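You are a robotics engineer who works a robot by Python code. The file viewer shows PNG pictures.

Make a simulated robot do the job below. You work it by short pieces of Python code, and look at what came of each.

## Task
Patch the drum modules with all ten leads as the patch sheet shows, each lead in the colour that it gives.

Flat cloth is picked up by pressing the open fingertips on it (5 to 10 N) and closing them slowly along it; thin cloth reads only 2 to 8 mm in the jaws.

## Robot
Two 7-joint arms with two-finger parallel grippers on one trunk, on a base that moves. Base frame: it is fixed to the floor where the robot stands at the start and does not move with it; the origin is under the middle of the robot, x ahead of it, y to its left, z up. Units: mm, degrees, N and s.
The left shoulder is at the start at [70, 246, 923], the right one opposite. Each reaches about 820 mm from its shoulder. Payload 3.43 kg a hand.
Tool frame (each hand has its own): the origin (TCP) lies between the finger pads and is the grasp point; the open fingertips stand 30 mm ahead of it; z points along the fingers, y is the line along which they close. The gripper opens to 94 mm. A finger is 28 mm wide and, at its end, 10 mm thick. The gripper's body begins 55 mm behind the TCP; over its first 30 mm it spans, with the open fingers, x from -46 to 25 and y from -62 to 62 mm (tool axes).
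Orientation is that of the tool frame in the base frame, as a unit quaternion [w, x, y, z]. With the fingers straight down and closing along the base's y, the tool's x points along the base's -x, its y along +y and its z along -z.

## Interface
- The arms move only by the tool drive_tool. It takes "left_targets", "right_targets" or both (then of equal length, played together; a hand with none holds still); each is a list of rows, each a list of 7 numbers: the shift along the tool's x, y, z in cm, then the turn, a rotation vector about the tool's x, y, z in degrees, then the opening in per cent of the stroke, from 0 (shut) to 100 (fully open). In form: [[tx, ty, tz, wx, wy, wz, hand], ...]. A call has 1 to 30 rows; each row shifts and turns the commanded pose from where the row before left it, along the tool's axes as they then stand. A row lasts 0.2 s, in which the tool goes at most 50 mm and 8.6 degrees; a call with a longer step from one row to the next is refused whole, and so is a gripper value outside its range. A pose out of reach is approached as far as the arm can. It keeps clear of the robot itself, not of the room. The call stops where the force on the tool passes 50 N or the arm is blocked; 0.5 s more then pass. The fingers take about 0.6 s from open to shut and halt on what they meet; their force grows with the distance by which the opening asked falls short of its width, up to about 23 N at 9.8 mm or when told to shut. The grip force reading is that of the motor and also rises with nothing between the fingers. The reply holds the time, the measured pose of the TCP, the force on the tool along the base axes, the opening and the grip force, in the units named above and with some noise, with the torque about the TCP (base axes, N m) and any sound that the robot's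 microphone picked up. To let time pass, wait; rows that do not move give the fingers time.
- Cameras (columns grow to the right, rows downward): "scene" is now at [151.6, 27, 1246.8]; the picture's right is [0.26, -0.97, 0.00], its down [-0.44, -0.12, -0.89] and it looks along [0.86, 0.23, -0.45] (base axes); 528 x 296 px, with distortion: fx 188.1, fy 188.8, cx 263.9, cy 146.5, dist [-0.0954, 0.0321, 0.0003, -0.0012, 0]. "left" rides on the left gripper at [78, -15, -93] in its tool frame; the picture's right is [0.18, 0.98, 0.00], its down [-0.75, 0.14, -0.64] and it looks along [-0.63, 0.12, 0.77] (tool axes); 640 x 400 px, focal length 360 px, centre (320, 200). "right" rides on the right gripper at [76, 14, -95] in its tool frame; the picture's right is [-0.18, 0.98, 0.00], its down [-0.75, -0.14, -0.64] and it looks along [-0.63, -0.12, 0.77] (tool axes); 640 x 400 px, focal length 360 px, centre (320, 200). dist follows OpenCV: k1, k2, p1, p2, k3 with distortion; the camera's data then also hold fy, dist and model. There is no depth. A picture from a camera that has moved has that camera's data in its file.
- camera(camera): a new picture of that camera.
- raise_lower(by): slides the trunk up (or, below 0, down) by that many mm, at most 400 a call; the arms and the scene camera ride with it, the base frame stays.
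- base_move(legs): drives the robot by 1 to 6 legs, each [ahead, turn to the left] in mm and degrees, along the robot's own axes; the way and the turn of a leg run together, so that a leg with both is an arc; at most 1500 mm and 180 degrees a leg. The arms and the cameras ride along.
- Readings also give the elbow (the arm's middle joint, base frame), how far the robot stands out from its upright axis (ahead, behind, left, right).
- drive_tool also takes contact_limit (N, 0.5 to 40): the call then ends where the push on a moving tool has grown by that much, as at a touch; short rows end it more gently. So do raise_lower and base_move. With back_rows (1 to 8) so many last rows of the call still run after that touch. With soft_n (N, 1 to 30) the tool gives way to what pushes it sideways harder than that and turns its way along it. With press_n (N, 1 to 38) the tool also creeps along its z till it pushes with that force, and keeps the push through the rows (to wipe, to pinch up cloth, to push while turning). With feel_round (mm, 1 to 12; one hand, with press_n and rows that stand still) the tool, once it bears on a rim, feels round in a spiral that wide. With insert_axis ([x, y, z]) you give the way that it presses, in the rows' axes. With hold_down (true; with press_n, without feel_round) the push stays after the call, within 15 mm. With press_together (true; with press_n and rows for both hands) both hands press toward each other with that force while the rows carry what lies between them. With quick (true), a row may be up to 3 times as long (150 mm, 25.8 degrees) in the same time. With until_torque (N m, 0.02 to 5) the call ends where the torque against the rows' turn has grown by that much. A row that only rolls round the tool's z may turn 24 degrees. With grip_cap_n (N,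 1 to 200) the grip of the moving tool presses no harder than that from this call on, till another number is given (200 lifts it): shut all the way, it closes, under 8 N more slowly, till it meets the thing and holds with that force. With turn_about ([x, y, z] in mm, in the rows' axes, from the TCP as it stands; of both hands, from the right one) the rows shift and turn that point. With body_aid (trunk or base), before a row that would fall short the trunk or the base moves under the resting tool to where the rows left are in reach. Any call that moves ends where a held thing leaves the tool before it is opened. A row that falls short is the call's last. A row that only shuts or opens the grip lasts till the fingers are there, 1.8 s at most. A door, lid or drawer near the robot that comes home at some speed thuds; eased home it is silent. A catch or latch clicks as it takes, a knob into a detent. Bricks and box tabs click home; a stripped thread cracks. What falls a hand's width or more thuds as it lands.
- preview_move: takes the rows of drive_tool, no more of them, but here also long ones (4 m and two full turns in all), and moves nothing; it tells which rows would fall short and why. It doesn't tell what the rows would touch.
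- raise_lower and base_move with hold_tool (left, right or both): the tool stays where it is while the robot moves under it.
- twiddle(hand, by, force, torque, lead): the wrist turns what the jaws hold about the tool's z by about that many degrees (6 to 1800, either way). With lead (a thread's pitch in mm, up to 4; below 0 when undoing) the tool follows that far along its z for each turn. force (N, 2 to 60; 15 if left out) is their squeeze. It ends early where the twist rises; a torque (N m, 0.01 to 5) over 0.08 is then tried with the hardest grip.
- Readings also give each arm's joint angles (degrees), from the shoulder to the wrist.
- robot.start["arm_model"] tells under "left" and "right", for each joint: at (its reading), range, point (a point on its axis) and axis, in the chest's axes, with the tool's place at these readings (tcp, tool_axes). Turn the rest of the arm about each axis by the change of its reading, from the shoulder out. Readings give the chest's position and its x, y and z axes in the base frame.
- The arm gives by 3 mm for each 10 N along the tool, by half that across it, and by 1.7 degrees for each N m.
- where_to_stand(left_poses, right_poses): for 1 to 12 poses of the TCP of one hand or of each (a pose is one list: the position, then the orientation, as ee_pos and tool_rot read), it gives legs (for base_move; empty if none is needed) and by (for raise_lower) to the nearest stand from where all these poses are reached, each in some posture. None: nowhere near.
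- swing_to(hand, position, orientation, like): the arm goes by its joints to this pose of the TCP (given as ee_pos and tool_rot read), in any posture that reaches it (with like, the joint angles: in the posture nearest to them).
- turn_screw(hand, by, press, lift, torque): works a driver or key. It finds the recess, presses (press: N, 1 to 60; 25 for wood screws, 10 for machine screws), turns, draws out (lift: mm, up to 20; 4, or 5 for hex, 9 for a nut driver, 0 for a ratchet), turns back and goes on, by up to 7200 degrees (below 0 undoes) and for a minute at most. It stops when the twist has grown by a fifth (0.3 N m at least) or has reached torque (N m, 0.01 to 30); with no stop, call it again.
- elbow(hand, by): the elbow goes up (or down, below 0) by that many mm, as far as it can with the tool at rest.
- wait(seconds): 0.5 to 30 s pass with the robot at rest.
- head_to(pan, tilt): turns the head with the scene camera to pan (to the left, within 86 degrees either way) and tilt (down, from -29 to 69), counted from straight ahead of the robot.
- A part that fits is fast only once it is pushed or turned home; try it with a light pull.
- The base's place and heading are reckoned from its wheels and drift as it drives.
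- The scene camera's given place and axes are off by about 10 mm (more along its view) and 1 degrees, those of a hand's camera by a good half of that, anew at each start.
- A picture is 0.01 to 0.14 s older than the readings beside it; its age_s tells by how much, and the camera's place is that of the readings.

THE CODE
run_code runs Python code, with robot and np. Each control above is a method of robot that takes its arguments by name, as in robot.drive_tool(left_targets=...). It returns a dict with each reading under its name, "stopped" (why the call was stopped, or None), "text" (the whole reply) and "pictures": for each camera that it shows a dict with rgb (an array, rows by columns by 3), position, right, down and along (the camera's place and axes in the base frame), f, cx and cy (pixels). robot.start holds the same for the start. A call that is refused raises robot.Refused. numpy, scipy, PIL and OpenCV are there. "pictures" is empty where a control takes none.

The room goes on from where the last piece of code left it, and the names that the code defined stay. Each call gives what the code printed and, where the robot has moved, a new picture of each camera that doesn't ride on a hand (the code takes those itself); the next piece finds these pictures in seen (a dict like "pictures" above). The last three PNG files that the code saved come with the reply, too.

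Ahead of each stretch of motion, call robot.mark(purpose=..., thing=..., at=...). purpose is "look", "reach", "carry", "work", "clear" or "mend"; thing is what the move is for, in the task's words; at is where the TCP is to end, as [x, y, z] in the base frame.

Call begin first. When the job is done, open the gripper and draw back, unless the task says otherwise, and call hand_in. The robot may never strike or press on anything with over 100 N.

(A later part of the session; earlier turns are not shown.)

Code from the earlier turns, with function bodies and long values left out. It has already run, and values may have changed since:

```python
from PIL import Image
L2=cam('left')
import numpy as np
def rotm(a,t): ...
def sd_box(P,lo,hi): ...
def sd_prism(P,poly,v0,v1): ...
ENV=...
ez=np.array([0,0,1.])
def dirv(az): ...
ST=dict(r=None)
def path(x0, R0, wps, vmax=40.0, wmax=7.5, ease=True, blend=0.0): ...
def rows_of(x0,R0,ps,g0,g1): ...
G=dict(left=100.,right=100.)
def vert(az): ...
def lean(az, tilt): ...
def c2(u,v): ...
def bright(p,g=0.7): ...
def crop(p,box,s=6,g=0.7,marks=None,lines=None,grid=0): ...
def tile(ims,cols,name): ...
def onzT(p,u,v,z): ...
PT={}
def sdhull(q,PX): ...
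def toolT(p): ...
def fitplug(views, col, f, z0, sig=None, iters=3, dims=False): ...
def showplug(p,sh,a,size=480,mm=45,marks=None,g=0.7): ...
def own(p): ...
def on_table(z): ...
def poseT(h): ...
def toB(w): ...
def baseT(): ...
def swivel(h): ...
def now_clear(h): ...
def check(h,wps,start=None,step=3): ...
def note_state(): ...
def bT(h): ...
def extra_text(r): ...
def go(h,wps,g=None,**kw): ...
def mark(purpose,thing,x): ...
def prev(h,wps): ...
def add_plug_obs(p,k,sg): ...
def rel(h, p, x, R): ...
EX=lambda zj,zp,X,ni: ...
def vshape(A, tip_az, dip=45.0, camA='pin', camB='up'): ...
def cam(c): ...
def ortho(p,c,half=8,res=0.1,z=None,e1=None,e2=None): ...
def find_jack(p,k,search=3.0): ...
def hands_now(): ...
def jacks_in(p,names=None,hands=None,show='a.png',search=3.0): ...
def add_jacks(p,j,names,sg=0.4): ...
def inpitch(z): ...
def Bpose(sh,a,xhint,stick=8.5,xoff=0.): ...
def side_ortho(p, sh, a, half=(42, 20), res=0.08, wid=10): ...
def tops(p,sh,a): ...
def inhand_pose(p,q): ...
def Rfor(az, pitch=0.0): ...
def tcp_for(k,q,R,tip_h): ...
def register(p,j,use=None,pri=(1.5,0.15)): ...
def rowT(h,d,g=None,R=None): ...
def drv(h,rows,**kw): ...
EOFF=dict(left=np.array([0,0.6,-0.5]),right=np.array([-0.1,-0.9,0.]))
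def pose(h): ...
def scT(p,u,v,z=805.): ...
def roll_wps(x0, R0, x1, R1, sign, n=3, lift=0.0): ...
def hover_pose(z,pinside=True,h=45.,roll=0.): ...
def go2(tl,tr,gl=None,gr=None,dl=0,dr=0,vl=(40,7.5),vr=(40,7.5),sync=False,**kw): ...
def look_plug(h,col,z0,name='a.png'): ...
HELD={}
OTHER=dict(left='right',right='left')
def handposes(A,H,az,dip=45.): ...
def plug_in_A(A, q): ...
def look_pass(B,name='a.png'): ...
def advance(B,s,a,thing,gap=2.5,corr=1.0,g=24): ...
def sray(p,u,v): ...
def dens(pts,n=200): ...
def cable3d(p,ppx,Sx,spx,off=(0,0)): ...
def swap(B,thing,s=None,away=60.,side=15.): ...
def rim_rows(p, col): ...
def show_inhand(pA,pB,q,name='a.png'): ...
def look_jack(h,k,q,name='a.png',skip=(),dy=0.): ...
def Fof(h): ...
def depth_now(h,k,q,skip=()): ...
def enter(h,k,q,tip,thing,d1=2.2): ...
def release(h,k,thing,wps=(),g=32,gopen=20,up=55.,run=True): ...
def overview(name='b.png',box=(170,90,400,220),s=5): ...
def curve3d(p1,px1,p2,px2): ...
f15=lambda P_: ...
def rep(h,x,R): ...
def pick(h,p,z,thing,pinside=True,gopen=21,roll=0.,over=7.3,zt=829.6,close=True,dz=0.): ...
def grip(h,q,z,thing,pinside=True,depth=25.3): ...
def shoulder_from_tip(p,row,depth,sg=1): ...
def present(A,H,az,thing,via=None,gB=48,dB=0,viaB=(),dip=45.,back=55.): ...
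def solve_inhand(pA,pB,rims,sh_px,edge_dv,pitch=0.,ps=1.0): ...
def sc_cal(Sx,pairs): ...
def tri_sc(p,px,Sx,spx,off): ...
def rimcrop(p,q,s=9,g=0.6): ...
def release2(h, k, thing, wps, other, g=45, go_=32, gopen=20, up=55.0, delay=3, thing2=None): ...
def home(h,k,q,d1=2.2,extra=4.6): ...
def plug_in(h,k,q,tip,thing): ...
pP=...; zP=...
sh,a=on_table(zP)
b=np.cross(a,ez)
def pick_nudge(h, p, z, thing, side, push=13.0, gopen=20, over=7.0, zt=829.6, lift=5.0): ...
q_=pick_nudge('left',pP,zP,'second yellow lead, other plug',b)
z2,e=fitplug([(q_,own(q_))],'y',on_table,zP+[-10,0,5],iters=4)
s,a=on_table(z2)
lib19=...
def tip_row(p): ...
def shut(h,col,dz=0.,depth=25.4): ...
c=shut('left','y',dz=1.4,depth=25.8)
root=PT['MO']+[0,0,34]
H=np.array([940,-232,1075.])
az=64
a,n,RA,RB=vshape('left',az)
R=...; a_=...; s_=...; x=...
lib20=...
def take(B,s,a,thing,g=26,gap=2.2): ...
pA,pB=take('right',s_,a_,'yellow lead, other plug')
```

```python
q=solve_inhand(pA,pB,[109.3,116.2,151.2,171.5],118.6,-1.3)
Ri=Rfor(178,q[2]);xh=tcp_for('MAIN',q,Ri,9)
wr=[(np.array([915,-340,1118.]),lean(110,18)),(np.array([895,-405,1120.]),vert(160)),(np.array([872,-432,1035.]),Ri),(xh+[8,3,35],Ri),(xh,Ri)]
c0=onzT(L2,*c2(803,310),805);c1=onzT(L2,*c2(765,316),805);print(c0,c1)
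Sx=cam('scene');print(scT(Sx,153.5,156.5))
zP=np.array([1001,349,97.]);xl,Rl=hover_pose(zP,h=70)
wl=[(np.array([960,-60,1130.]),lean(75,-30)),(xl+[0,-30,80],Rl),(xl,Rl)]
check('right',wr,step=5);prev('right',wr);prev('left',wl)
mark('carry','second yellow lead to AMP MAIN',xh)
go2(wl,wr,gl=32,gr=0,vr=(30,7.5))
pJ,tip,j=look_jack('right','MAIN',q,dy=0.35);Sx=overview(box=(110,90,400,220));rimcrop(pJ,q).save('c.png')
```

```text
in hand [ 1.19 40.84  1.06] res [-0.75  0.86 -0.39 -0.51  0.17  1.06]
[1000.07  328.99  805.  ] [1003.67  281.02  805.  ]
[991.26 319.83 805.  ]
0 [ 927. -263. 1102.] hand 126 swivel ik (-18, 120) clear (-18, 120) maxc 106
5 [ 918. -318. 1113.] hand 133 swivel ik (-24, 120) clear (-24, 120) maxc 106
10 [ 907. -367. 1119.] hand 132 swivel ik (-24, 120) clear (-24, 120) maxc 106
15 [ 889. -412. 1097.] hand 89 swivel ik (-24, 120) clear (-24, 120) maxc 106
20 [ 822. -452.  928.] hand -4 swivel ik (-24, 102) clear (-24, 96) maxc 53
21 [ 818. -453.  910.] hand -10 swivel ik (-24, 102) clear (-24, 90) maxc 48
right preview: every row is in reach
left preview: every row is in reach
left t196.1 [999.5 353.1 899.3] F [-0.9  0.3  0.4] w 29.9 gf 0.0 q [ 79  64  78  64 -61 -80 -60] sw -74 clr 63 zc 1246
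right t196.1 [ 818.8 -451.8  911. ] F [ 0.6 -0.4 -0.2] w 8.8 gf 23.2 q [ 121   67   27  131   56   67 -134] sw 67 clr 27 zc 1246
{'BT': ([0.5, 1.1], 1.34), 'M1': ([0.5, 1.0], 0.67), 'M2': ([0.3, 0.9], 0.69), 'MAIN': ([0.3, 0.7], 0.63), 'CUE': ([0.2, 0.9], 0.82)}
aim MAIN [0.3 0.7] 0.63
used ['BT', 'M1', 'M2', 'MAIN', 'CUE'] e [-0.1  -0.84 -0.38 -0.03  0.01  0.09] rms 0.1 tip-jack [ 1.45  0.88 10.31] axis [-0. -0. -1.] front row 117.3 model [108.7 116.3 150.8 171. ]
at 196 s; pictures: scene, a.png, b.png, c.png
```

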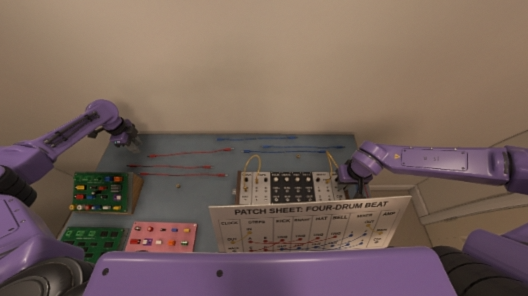

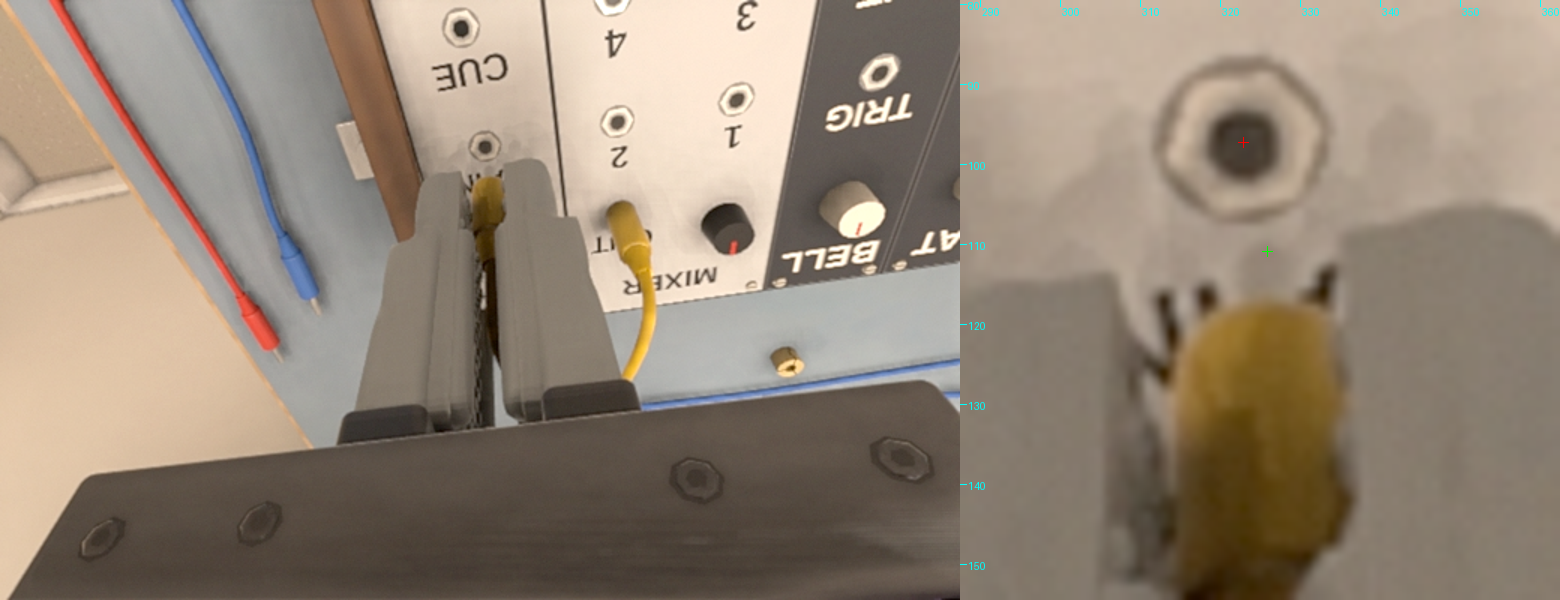

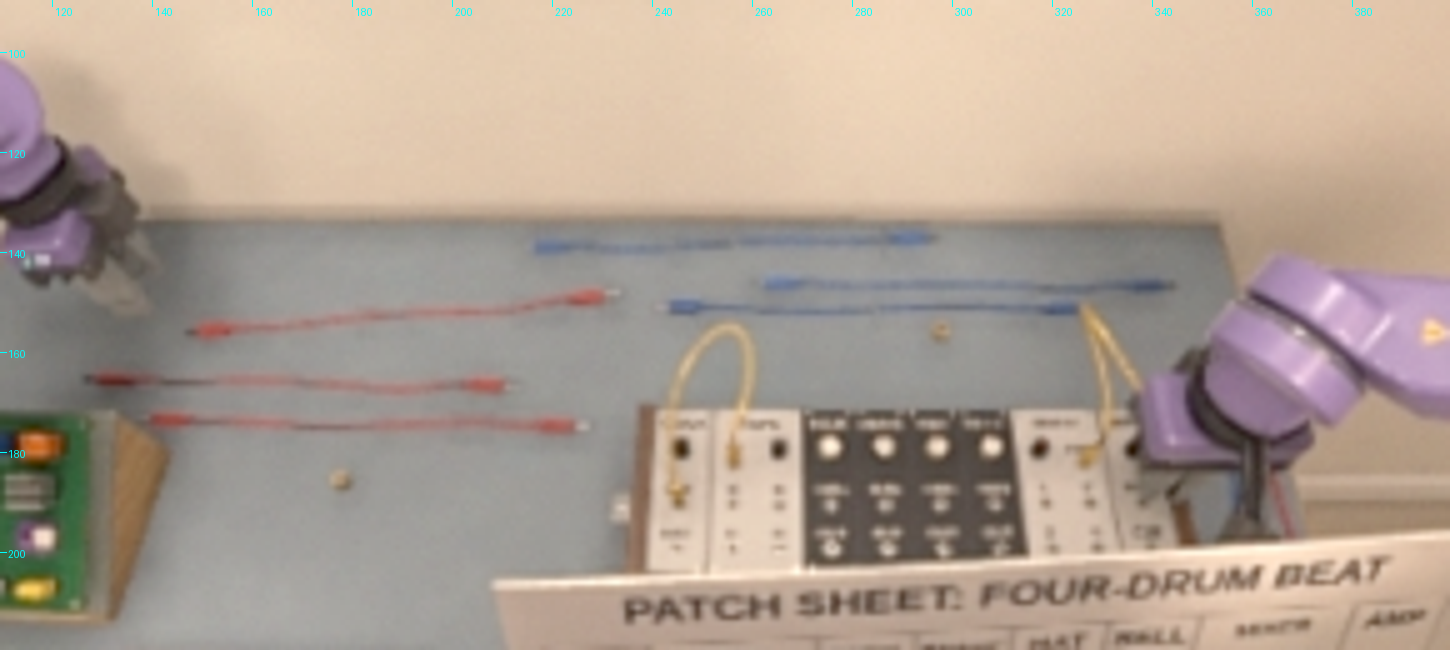

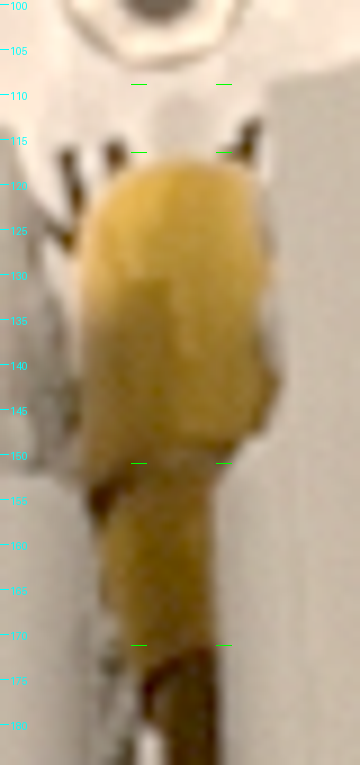

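```python
ok=plug_in('right','MAIN',q,np.array([1.75,0.85,10.3]),'second yellow lead into AMP MAIN')
```

```text
right t197.6 [ 816.7 -453.1  896.9] F [1.2 2.2 1.4] w 8.8 gf 23.2 q [ 118   66   27  130   55   64 -132] sw 66 clr 27 zc 1246
  mean F [0.49 2.68 1.78]
  tip-jack [-0.54 -0.24 -3.08] ['BT', 'M1', 'M2', 'M4', 'CUE'] front row 117.3
right t199.3 [ 817.4 -453.2  885.7] F [ 0.8  1.5 12.5] w 8.8 gf 23.3 q [ 116   65   28  129   54   62 -131] sw 64 clr 28 zc 1247
   >> None ['heard: snap']
  mean F [ 1.01  2.06 13.71]
  tip-jack [ -0.38  -0.22 -14.55] ['BT', 'M1', 'M2', 'M4', 'CUE'] front row 117.4
HOME
at 199 s; pictures: scene, c.png
```

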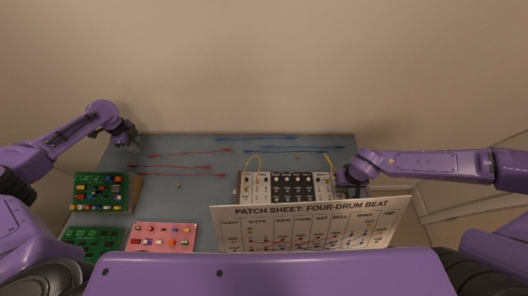

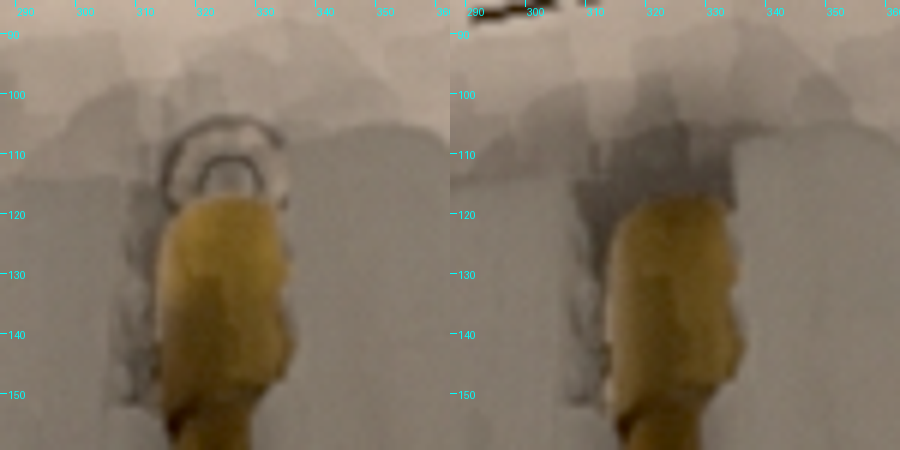

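```python
def sd_all(P):
    d={k:sd_box(P,*v) for k,v in ENV.items()}
    Q=P.copy();Q[...,0]-=(-60-np.clip(P[...,1],-485,-60))*0.035
    d['sheet']=sd_prism(Q,[(534,806),(534,890),(686,1153),(694,1149),(545,885),(545,806)][:5]+[(545,806)],-485,-60)
    d['sheet']=sd_prism(Q,[(534,890),(686,1153),(694,1149),(542,885)],-485,-60)
    for n,v in (('rib1',-142),('rib2',-398)): d[n]=sd_prism(Q,[(545,806),(545,890),(664,1095),(721,806)],v-4,v+4)
    return d
a,n,RA,RB=vshape('left',85);Hr=np.array([950,35,1150.])
x,R=poseT('right')
w=[(np.array([850,-445,1010.]),vert(165)),(np.array([900,-300,1130.]),lean(115,20)),(Hr-a*94+[0,-25,8],RB)]
check('right',[(x+[0,0,65],R)]+w,step=4)
release('right','MAIN','second yellow lead',w,g=48,up=65)
pP,zP=look_plug('left','r',np.array([998,338,95.]));Sx=overview()
```

```text
0 [ 817. -453.  905.] hand 23 swivel ik (-24, 102) clear (-24, 102) maxc 51
4 [ 856. -426. 1025.] hand 58 swivel ik (-24, 108) clear (-24, 108) maxc 114
8 [ 883. -349. 1089.] hand 127 swivel ik (-18, 120) clear (-18, 120) maxc 114
12 [ 909. -249. 1150.] hand 126 swivel ik (-18, 120) clear (-18, 108) maxc 114
16 [ 935. -109. 1204.] hand 122 swivel ik (-12, 120) clear (-12, 108) maxc 114
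18 [ 944.  -56. 1224.] hand 117 swivel ik (-12, 120) clear (-12, 114) maxc 114
right t204.5 [ 944.9  -56.  1221.1] F [0.2 0.5 0.3] w 44.4 gf 0.0 q [117  20  77  94 117  51 -36] sw 68 clr 86 zc 1246
plug [997.37 333.27  94.8 ] rms 0.118 moved [-0.63 -4.73 -0.2 ]
at 204 s; pictures: scene, a.png, b.png
```

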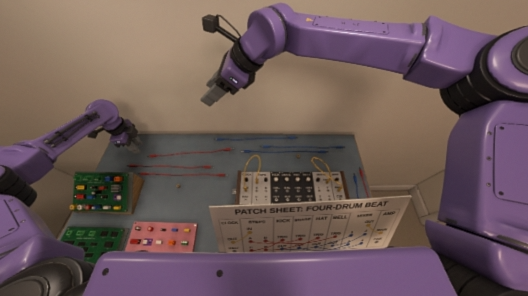

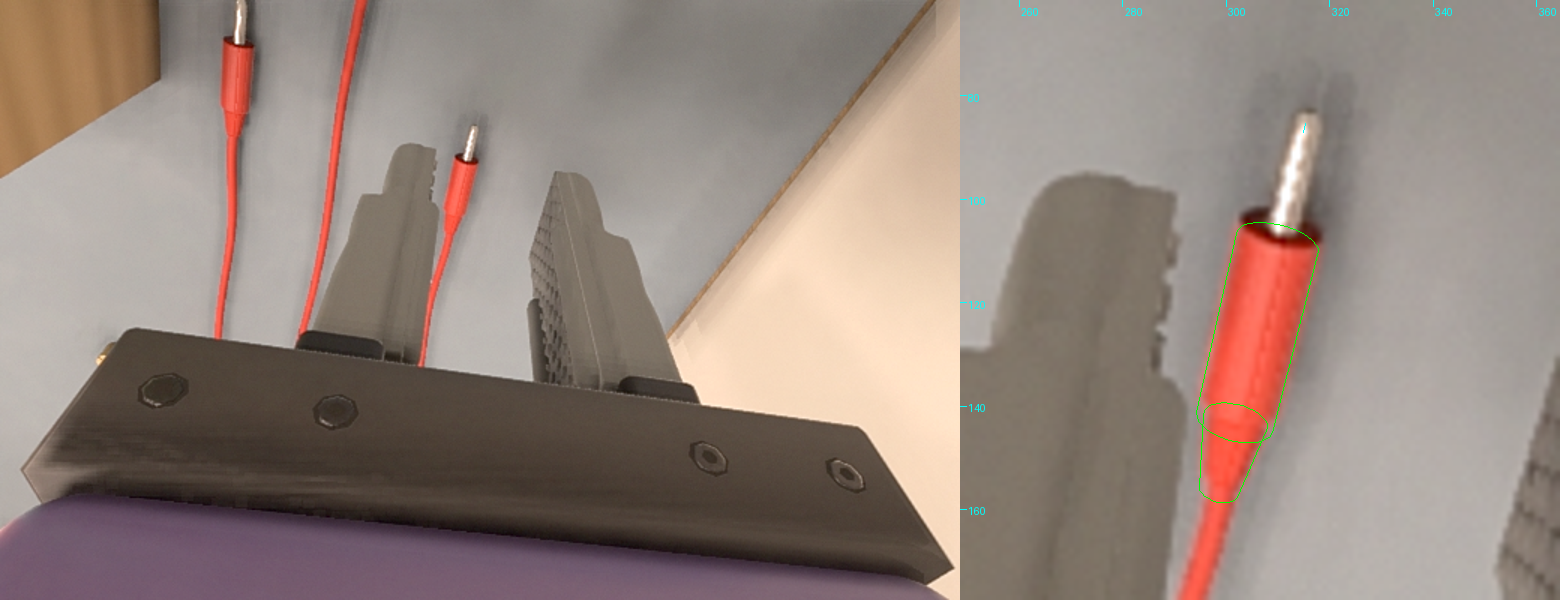

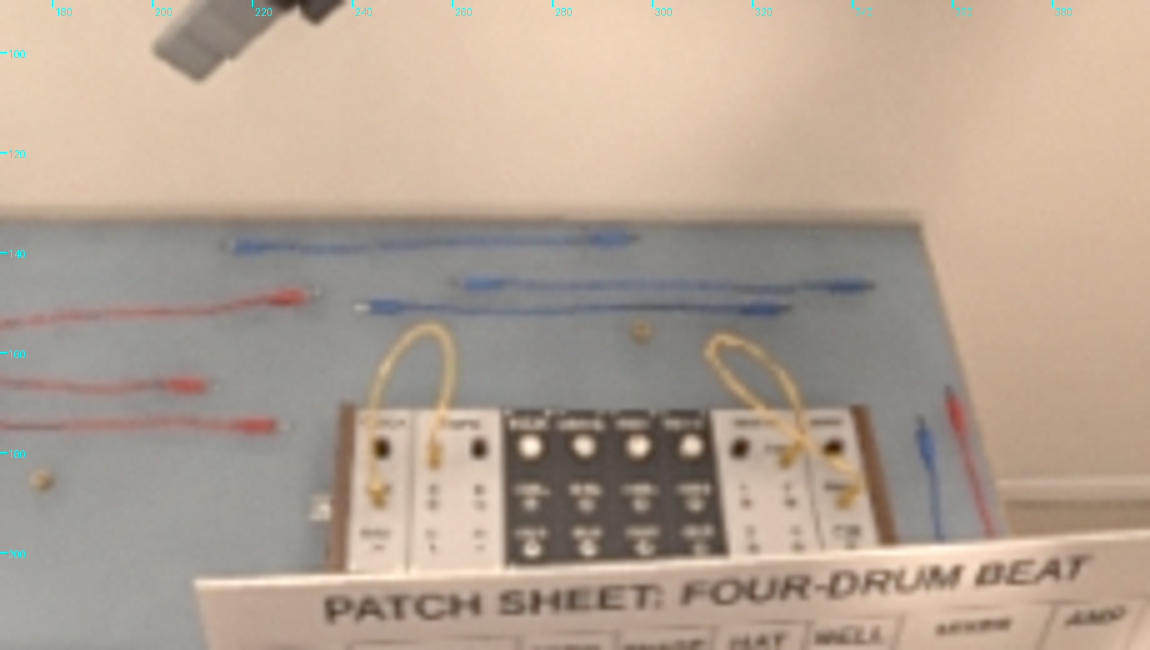

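```python
c=pick('left',pP,zP,'red lead',gopen=23,over=6.5)
if 'left' in HELD and 7<ST['r']['left_width']<10.5:
    HELD['left']['s'][0]+=1.3
    tip_row(c).save('c.png')
    x,R=poseT('left')
    pB,s_,a_=present('left',[990,45,1150],87,'red lead',via=[(x+[0,-25,45],R)],dB=6);Sx=overview(box=(150,50,380,220),s=4)
```

```text
left t206.1 [996.8 342.  830.5] F [ 1.2 -0.2  1.2] w 21.8 gf 0.1 q [ 72  57  75  55 -61 -70 -69] sw -67 clr 65 zc 1253
in hand [-10.76   0.29  25.3 ] axis [ 1.    0.03 -0.  ] rms 0.138
left t206.8 [998.2 341.7 830.4] F [-0.7  0.   0.6] w 8.9 gf 22.9 q [ 72  57  75  55 -61 -70 -69] sw -67 clr 65 zc 1252
left preview: every row is in reach
right preview: every row is in reach
left t210.3 [ 989.    68.  1160.4] F [ 0.6 -0.2 -0.8] w 8.9 gf 23.5 q [ 97  66  88  92 -18 -92 -42] sw -91 clr 66 zc 1248
right t210.3 [ 985.3  -21.2 1218.1] F [ 0.  -0.2 -0.4] w 44.4 gf 0.0 q [111  11  80  78 118  56 -46] sw 71 clr 79 zc 1248
offset [ 0.75 -1.29] rms 0.103 in taker [-1.05  0.27 95.94] [0. 0. 1.]
at 213 s; pictures: scene, c.png, a.png, b.png
```

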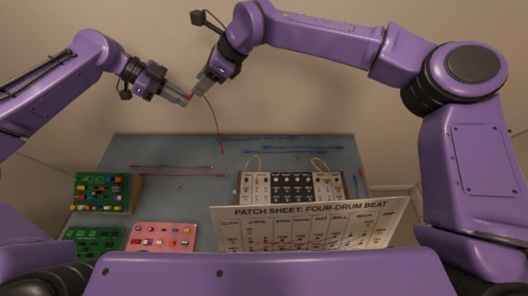

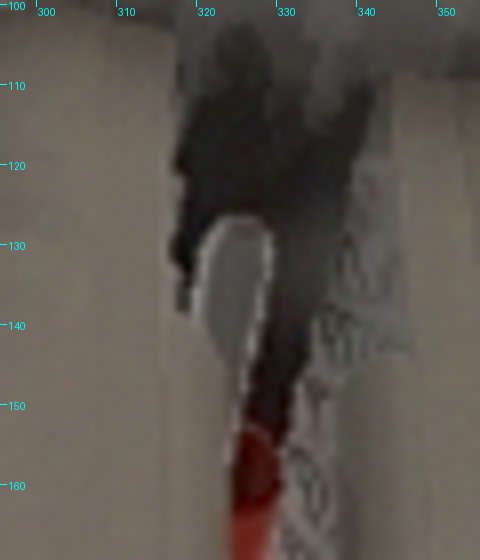

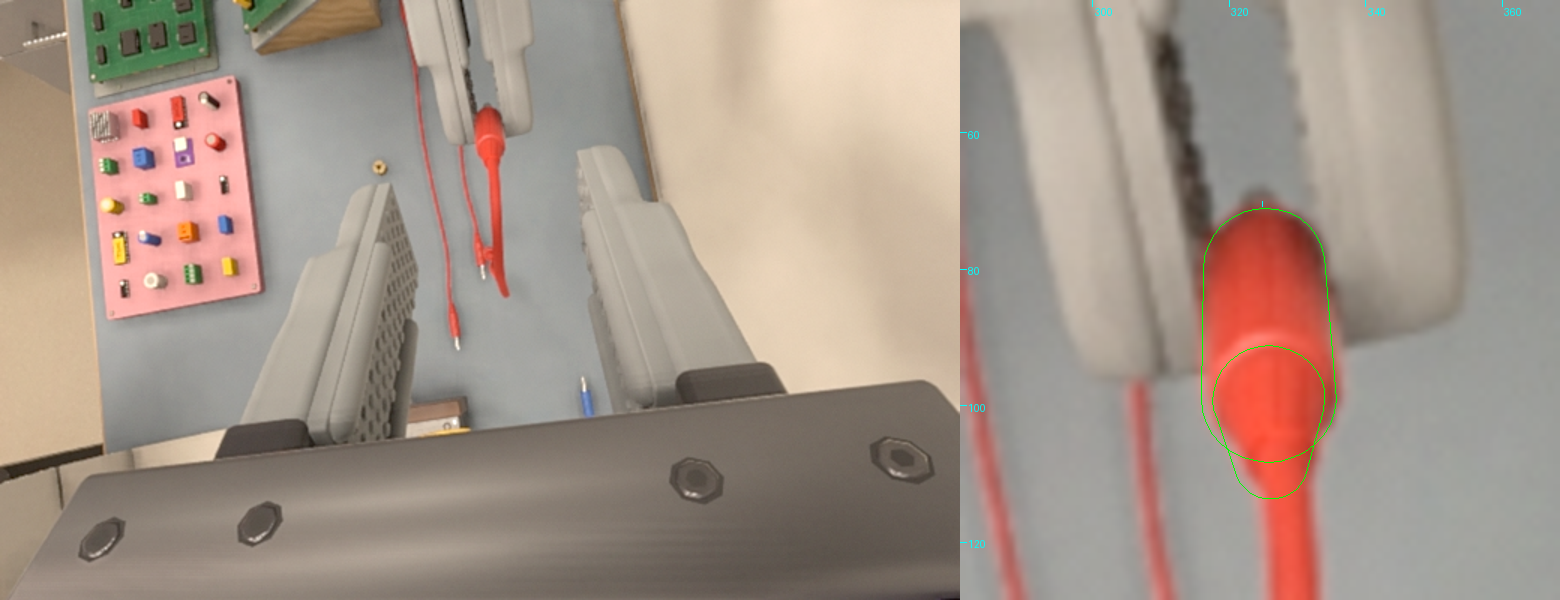

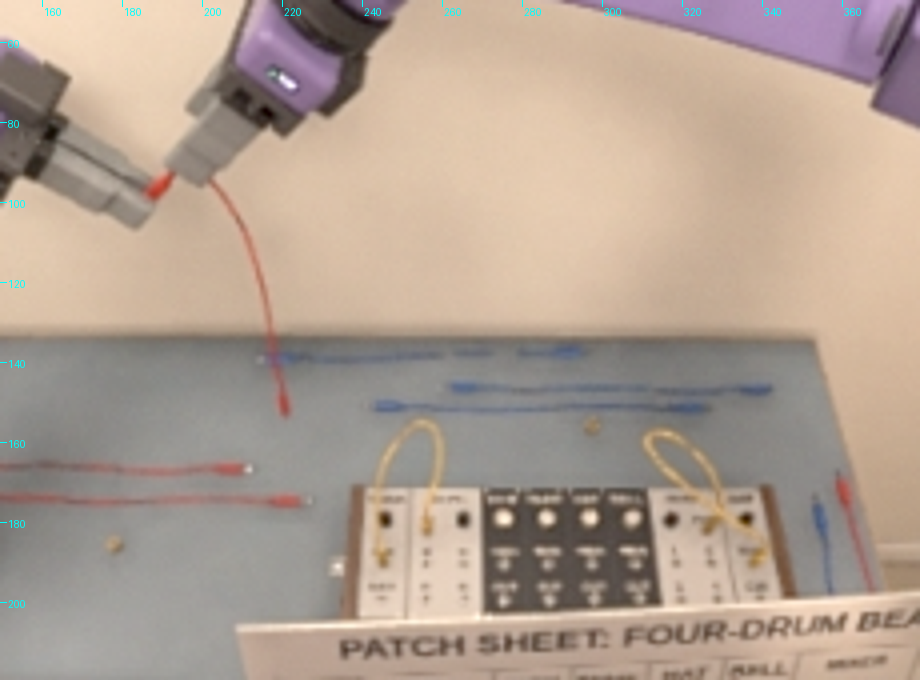

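```python
HELD['left']['s'][0]=shoulder_from_tip(c,126.5,25.3);print(HELD)
pB,s_,a_=look_pass('right')
pA,pB=take('right',s_,a_,'red lead')
```

```text
{'left': {'s': array([-7.03,  0.  , 25.3 ]), 'sg': 1, 'col': 'r'}}
offset [ 0.58 -0.33] rms 0.089 in taker [-2.01  0.16 98.36] [0. 0. 1.]
right t216.3 [ 989.3   18.  1173.4] F [0.  0.1 0. ] w 24.5 gf 0.1 q [106   4  78  72 117  51 -44] sw 71 clr 73 zc 1252
offset [1.22 2.06] rms 0.103 in taker [ 0.14 -1.83 40.32] [-0.   -0.01  1.  ]
right t217.0 [ 987.3   18.3 1174.1] F [ 0.3 -1.   1.3] w 8.9 gf 22.7 q [106   4  78  73 117  50 -44] sw 71 clr 74 zc 1252
left t218.8 [ 992.9  121.7 1192.2] F [-0.5  0.3  0. ] w 30.0 gf 0.0 q [  99   67   90   85  -12 -104  -40] sw -94 clr 63 zc 1252
right t218.8 [ 987.1   18.4 1173.9] F [0.1 0.6 0.3] w 8.8 gf 23.1 q [106   4  78  73 117  50 -44] sw 71 clr 74 zc 1252
(np.float64(118.66874746646553), 326)
A finger marks [[295.16171536556925, 146.05703883525413], [326.8889426018763, 151.52330829151117], [297.62607595747926, 122.24411996486407], [326.26549705484905, 127.41905334975563]] A shoulder [314.94 120.27] B rims [112.19 119.41 153.16 173.07]
at 219 s; pictures: scene, b.png, a.png
```

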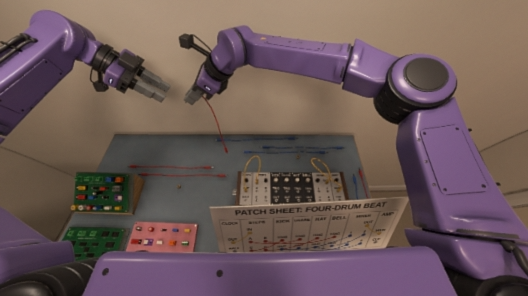

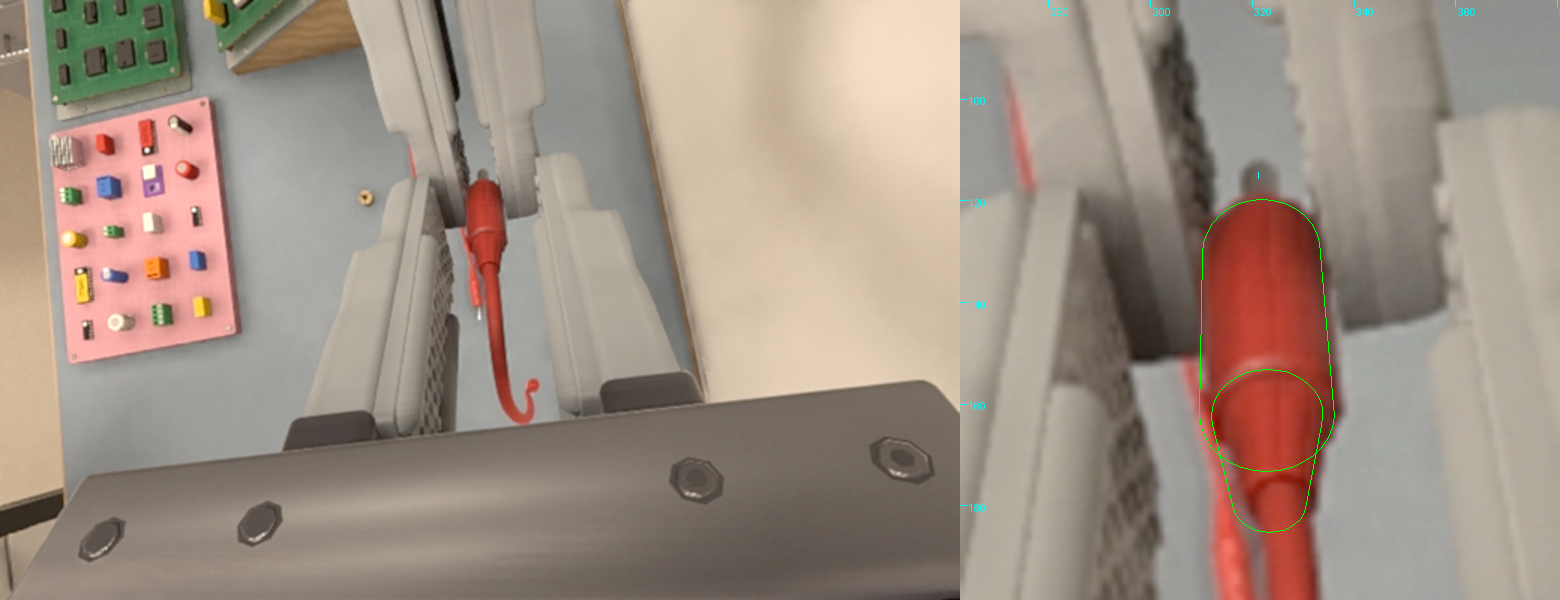

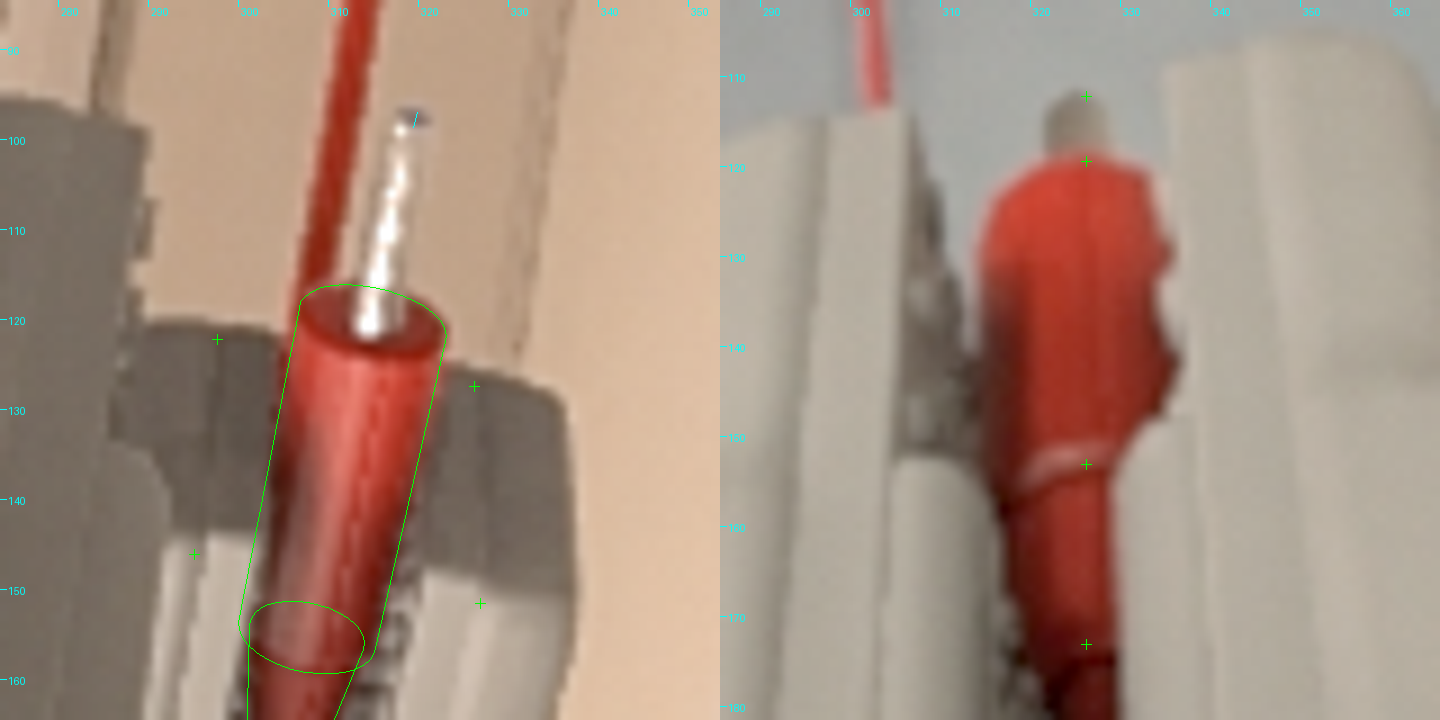

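```python
q=solve_inhand(pA,pB,[111.5,118.4,153.4,174.2],119.9,-1.9)
Sx=cam('scene');pR=cam('right')
tile([crop(Sx,(180,80,280,180),6,grid=10),crop(pR,(300,200,400,300),6,grid=10)],2,'a.png')
print(tri_sc(pR,(355,257),Sx,(225.5,150),[0.5,0.8]))
```

```text
in hand [ 0.72 39.84  0.84] res [-0.89  0.85 -0.02 -0.74  0.17  0.84]
(array([979.68, -22.38, 878.5 ]), np.float64(0.37616200580730996))
at 219 s; pictures: a.png
```

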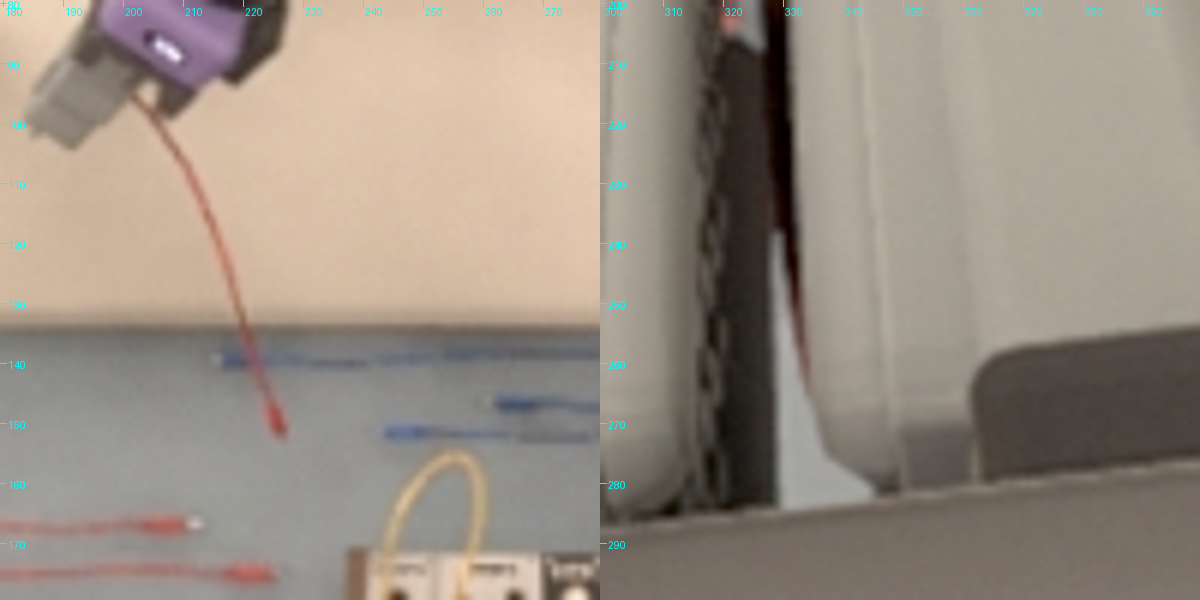

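```python
def tilted(az,toward,tilt):
    # tool x at azimuth az, fingers tipped toward azimuth `toward`
    return rotm(np.cross(-ez,dirv(toward)),np.radians(tilt))@vert(az)
Ri=Rfor(212,q[2]);xh=tcp_for('A',q,Ri,9)
wr=[(np.array([965,52,1160.]),tilted(140,87,30)),(np.array([952,42,1103.]),tilted(165,87,24)),(np.array([922,-25,1072.]),tilted(185,87,12)),(np.array([852,-115,1000.]),Ri),(xh+[4,3,32],Ri),(xh,Ri)]
wl=[(np.array([995,220,1170.]),poseT('left')[1]),(np.array([995,215,1010.]),lean(70,-12))]
check('right',wr,step=4);prev('right',wr);prev('left',wl)
```

```text
0 [ 986.   21. 1173.] hand 74 swivel ik (6, 120) clear (6, 114) maxc 86
4 [ 974.   38. 1166.] hand 73 swivel ik (12, 120) clear (12, 120) maxc 92
8 [ 962.   49. 1145.] hand 90 swivel ik (24, 120) clear (24, 120) maxc 105
12 [ 939.   13. 1090.] hand 120 swivel ik (18, 120) clear (18, 108) maxc 107
16 [ 884.  -73. 1033.] hand 80 swivel ik (12, 120) clear (12, 96) maxc 113
20 [ 826. -143.  928.] hand 44 swivel ik (18, 120) clear (18, 84) maxc 75
21 [ 823. -145.  909.] hand 39 swivel ik (18, 120) clear (18, 84) maxc 75
right preview: every row is in reach
left preview: every row is in reach
at 219 s; pictures: scene
```

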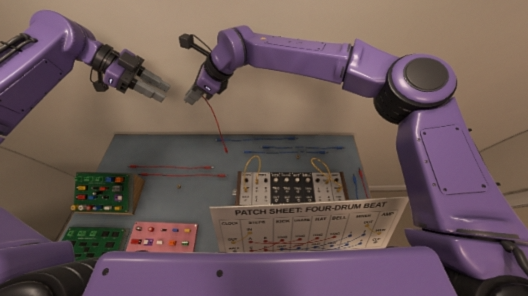

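```python
mark('carry','red lead to STEPS A',xh)
go2(wl,wr,gl=32,gr=0,dr=2,vr=(25,7))
pJ,tip,j=look_jack('right','A',q,dy=0.1);rimcrop(pJ,q).save('c.png');pL=cam('left')
tile([crop(cam('scene'),(180,100,340,200),6,grid=20),Image.fromarray(bright(pL)).resize((960,600))],1,'b.png')
```

```text
left t224.9 [ 994.4  214.4 1009.6] F [ 0.8 -0.1  0. ] w 30.0 gf 0.2 q [ 88  66  83  84 -47 -99 -64] sw -85 clr 54 zc 1252
right t224.9 [ 822.2 -143.1  908. ] F [-0.7  0.5 -0.4] w 8.8 gf 23.1 q [ 107    0   50  106   83   56 -130] sw 52 clr 68 zc 1252
{'HALF': ([-1.1, 0.8], 0.69), 'A': ([-1.4, 0.8], 0.66), 'B': ([-1.6, 1.7], 0.62), 'C': ([-1.5, 0.7], 0.83), 'KT': ([-1.4, 1.0], 1.14)}
aim A [-1.4  0.8] 0.66
used ['HALF', 'A', 'C', 'KT'] e [ 1.14 -0.78  0.39 -0.04 -0.03  0.02] rms 0.28 tip-jack [-0.21  1.1   9.33] axis [-0. -0. -1.] front row 119.3 model [110.9 118.6 153.3 173.7]
at 227 s; pictures: scene, a.png, c.png, b.png
```

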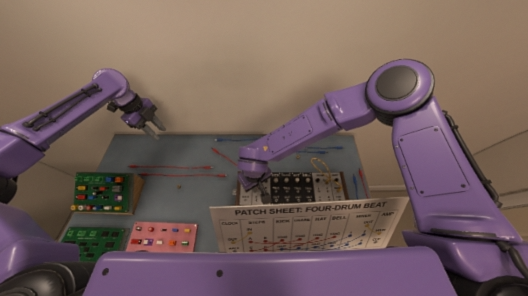

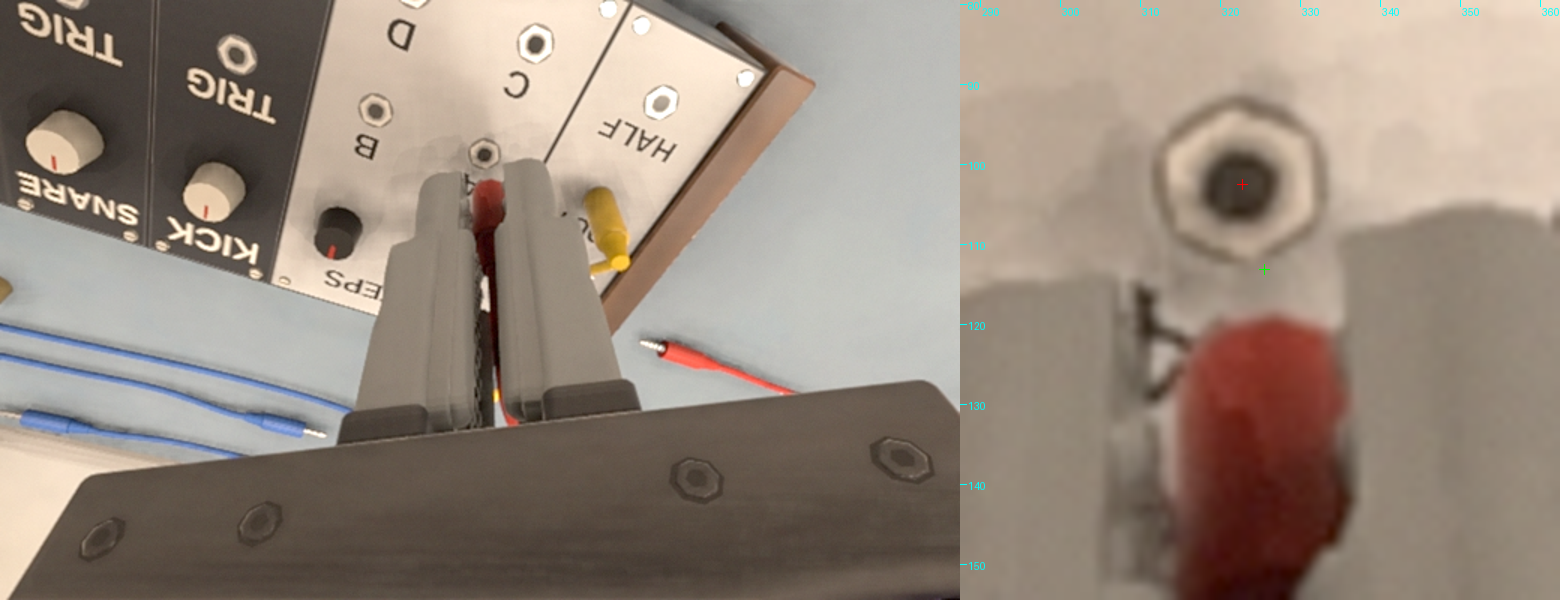

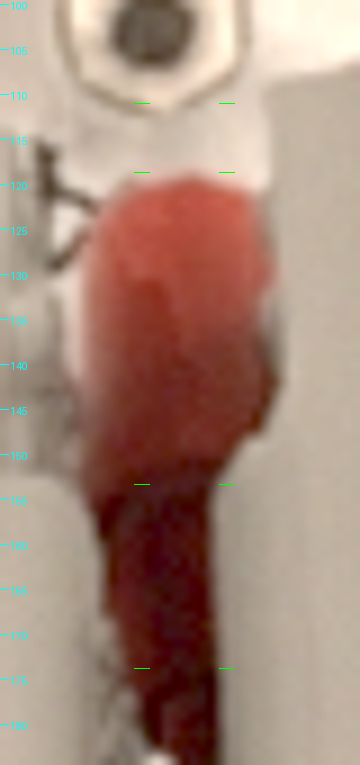

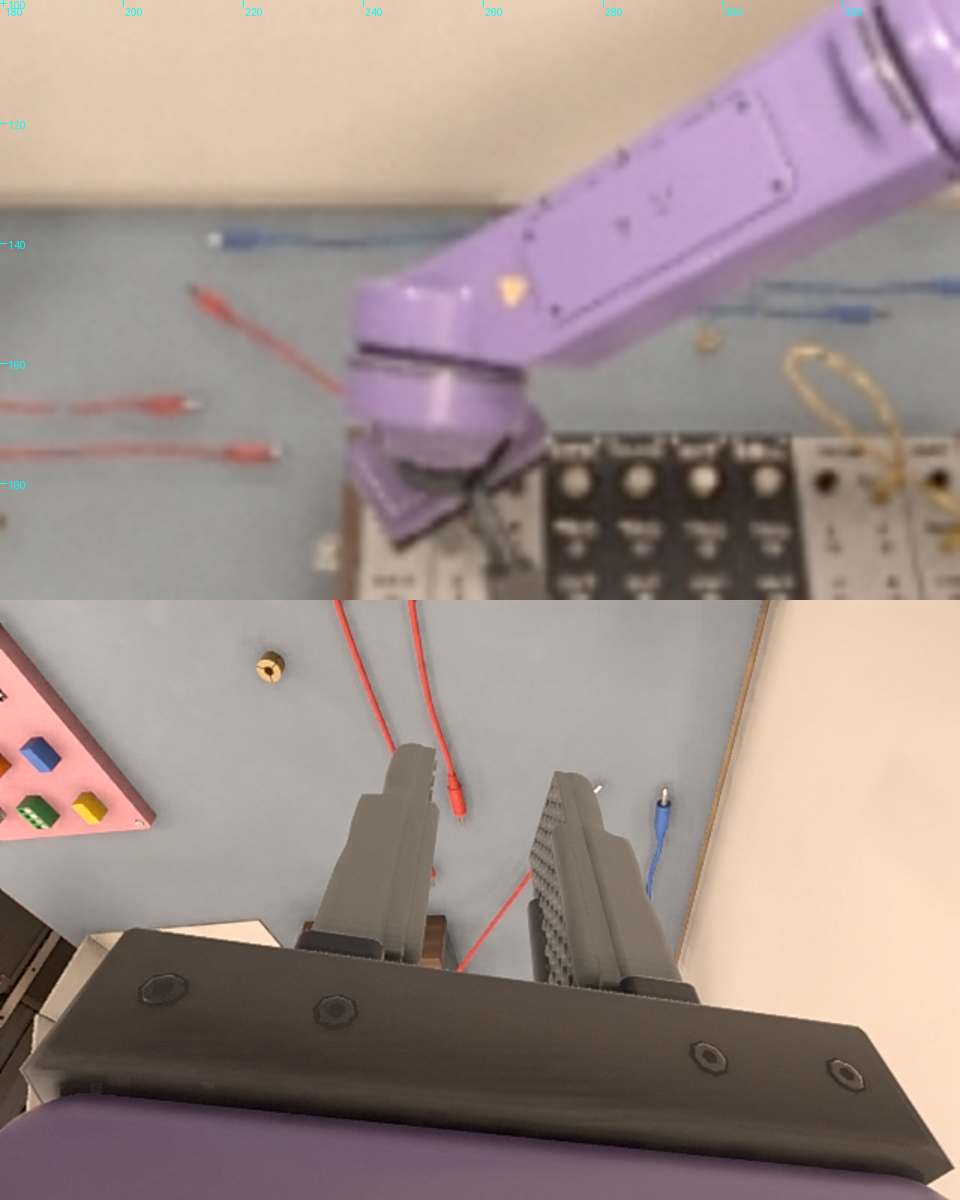

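```python
add_jacks(pJ,j,['A','B','C','KT'],0.3);PT['B']=PT['B']+[-0.2,0.9,0]
ok=plug_in('right','A',q,np.array([0.25,1.2,9.3]),'red lead into STEPS A')
Sx=overview()
```

```text
right t228.8 [ 822.5 -145.8  897.4] F [-0.3  0.2  1.1] w 8.8 gf 22.9 q [ 106    0   50  105   82   55 -130] sw 52 clr 65 zc 1252
  mean F [-0.14 -0.11  0.81]
  tip-jack [-0.09 -1.2  -0.76] ['HALF', 'B', 'C', 'KT'] front row 119.2
right t230.5 [ 823.  -145.2  884.9] F [-0.9 -0.5 11.7] w 8.8 gf 22.6 q [ 104   -1   48  104   80   54 -129] sw 53 clr 60 zc 1252
   >> None ['heard: snap']
  mean F [ 0.24  0.26 11.27]
  tip-jack [ -0.27  -0.37 -13.93] ['HALF', 'B', 'C'] front row 119.3
HOME
at 232 s; pictures: scene, c.png, b.png
```

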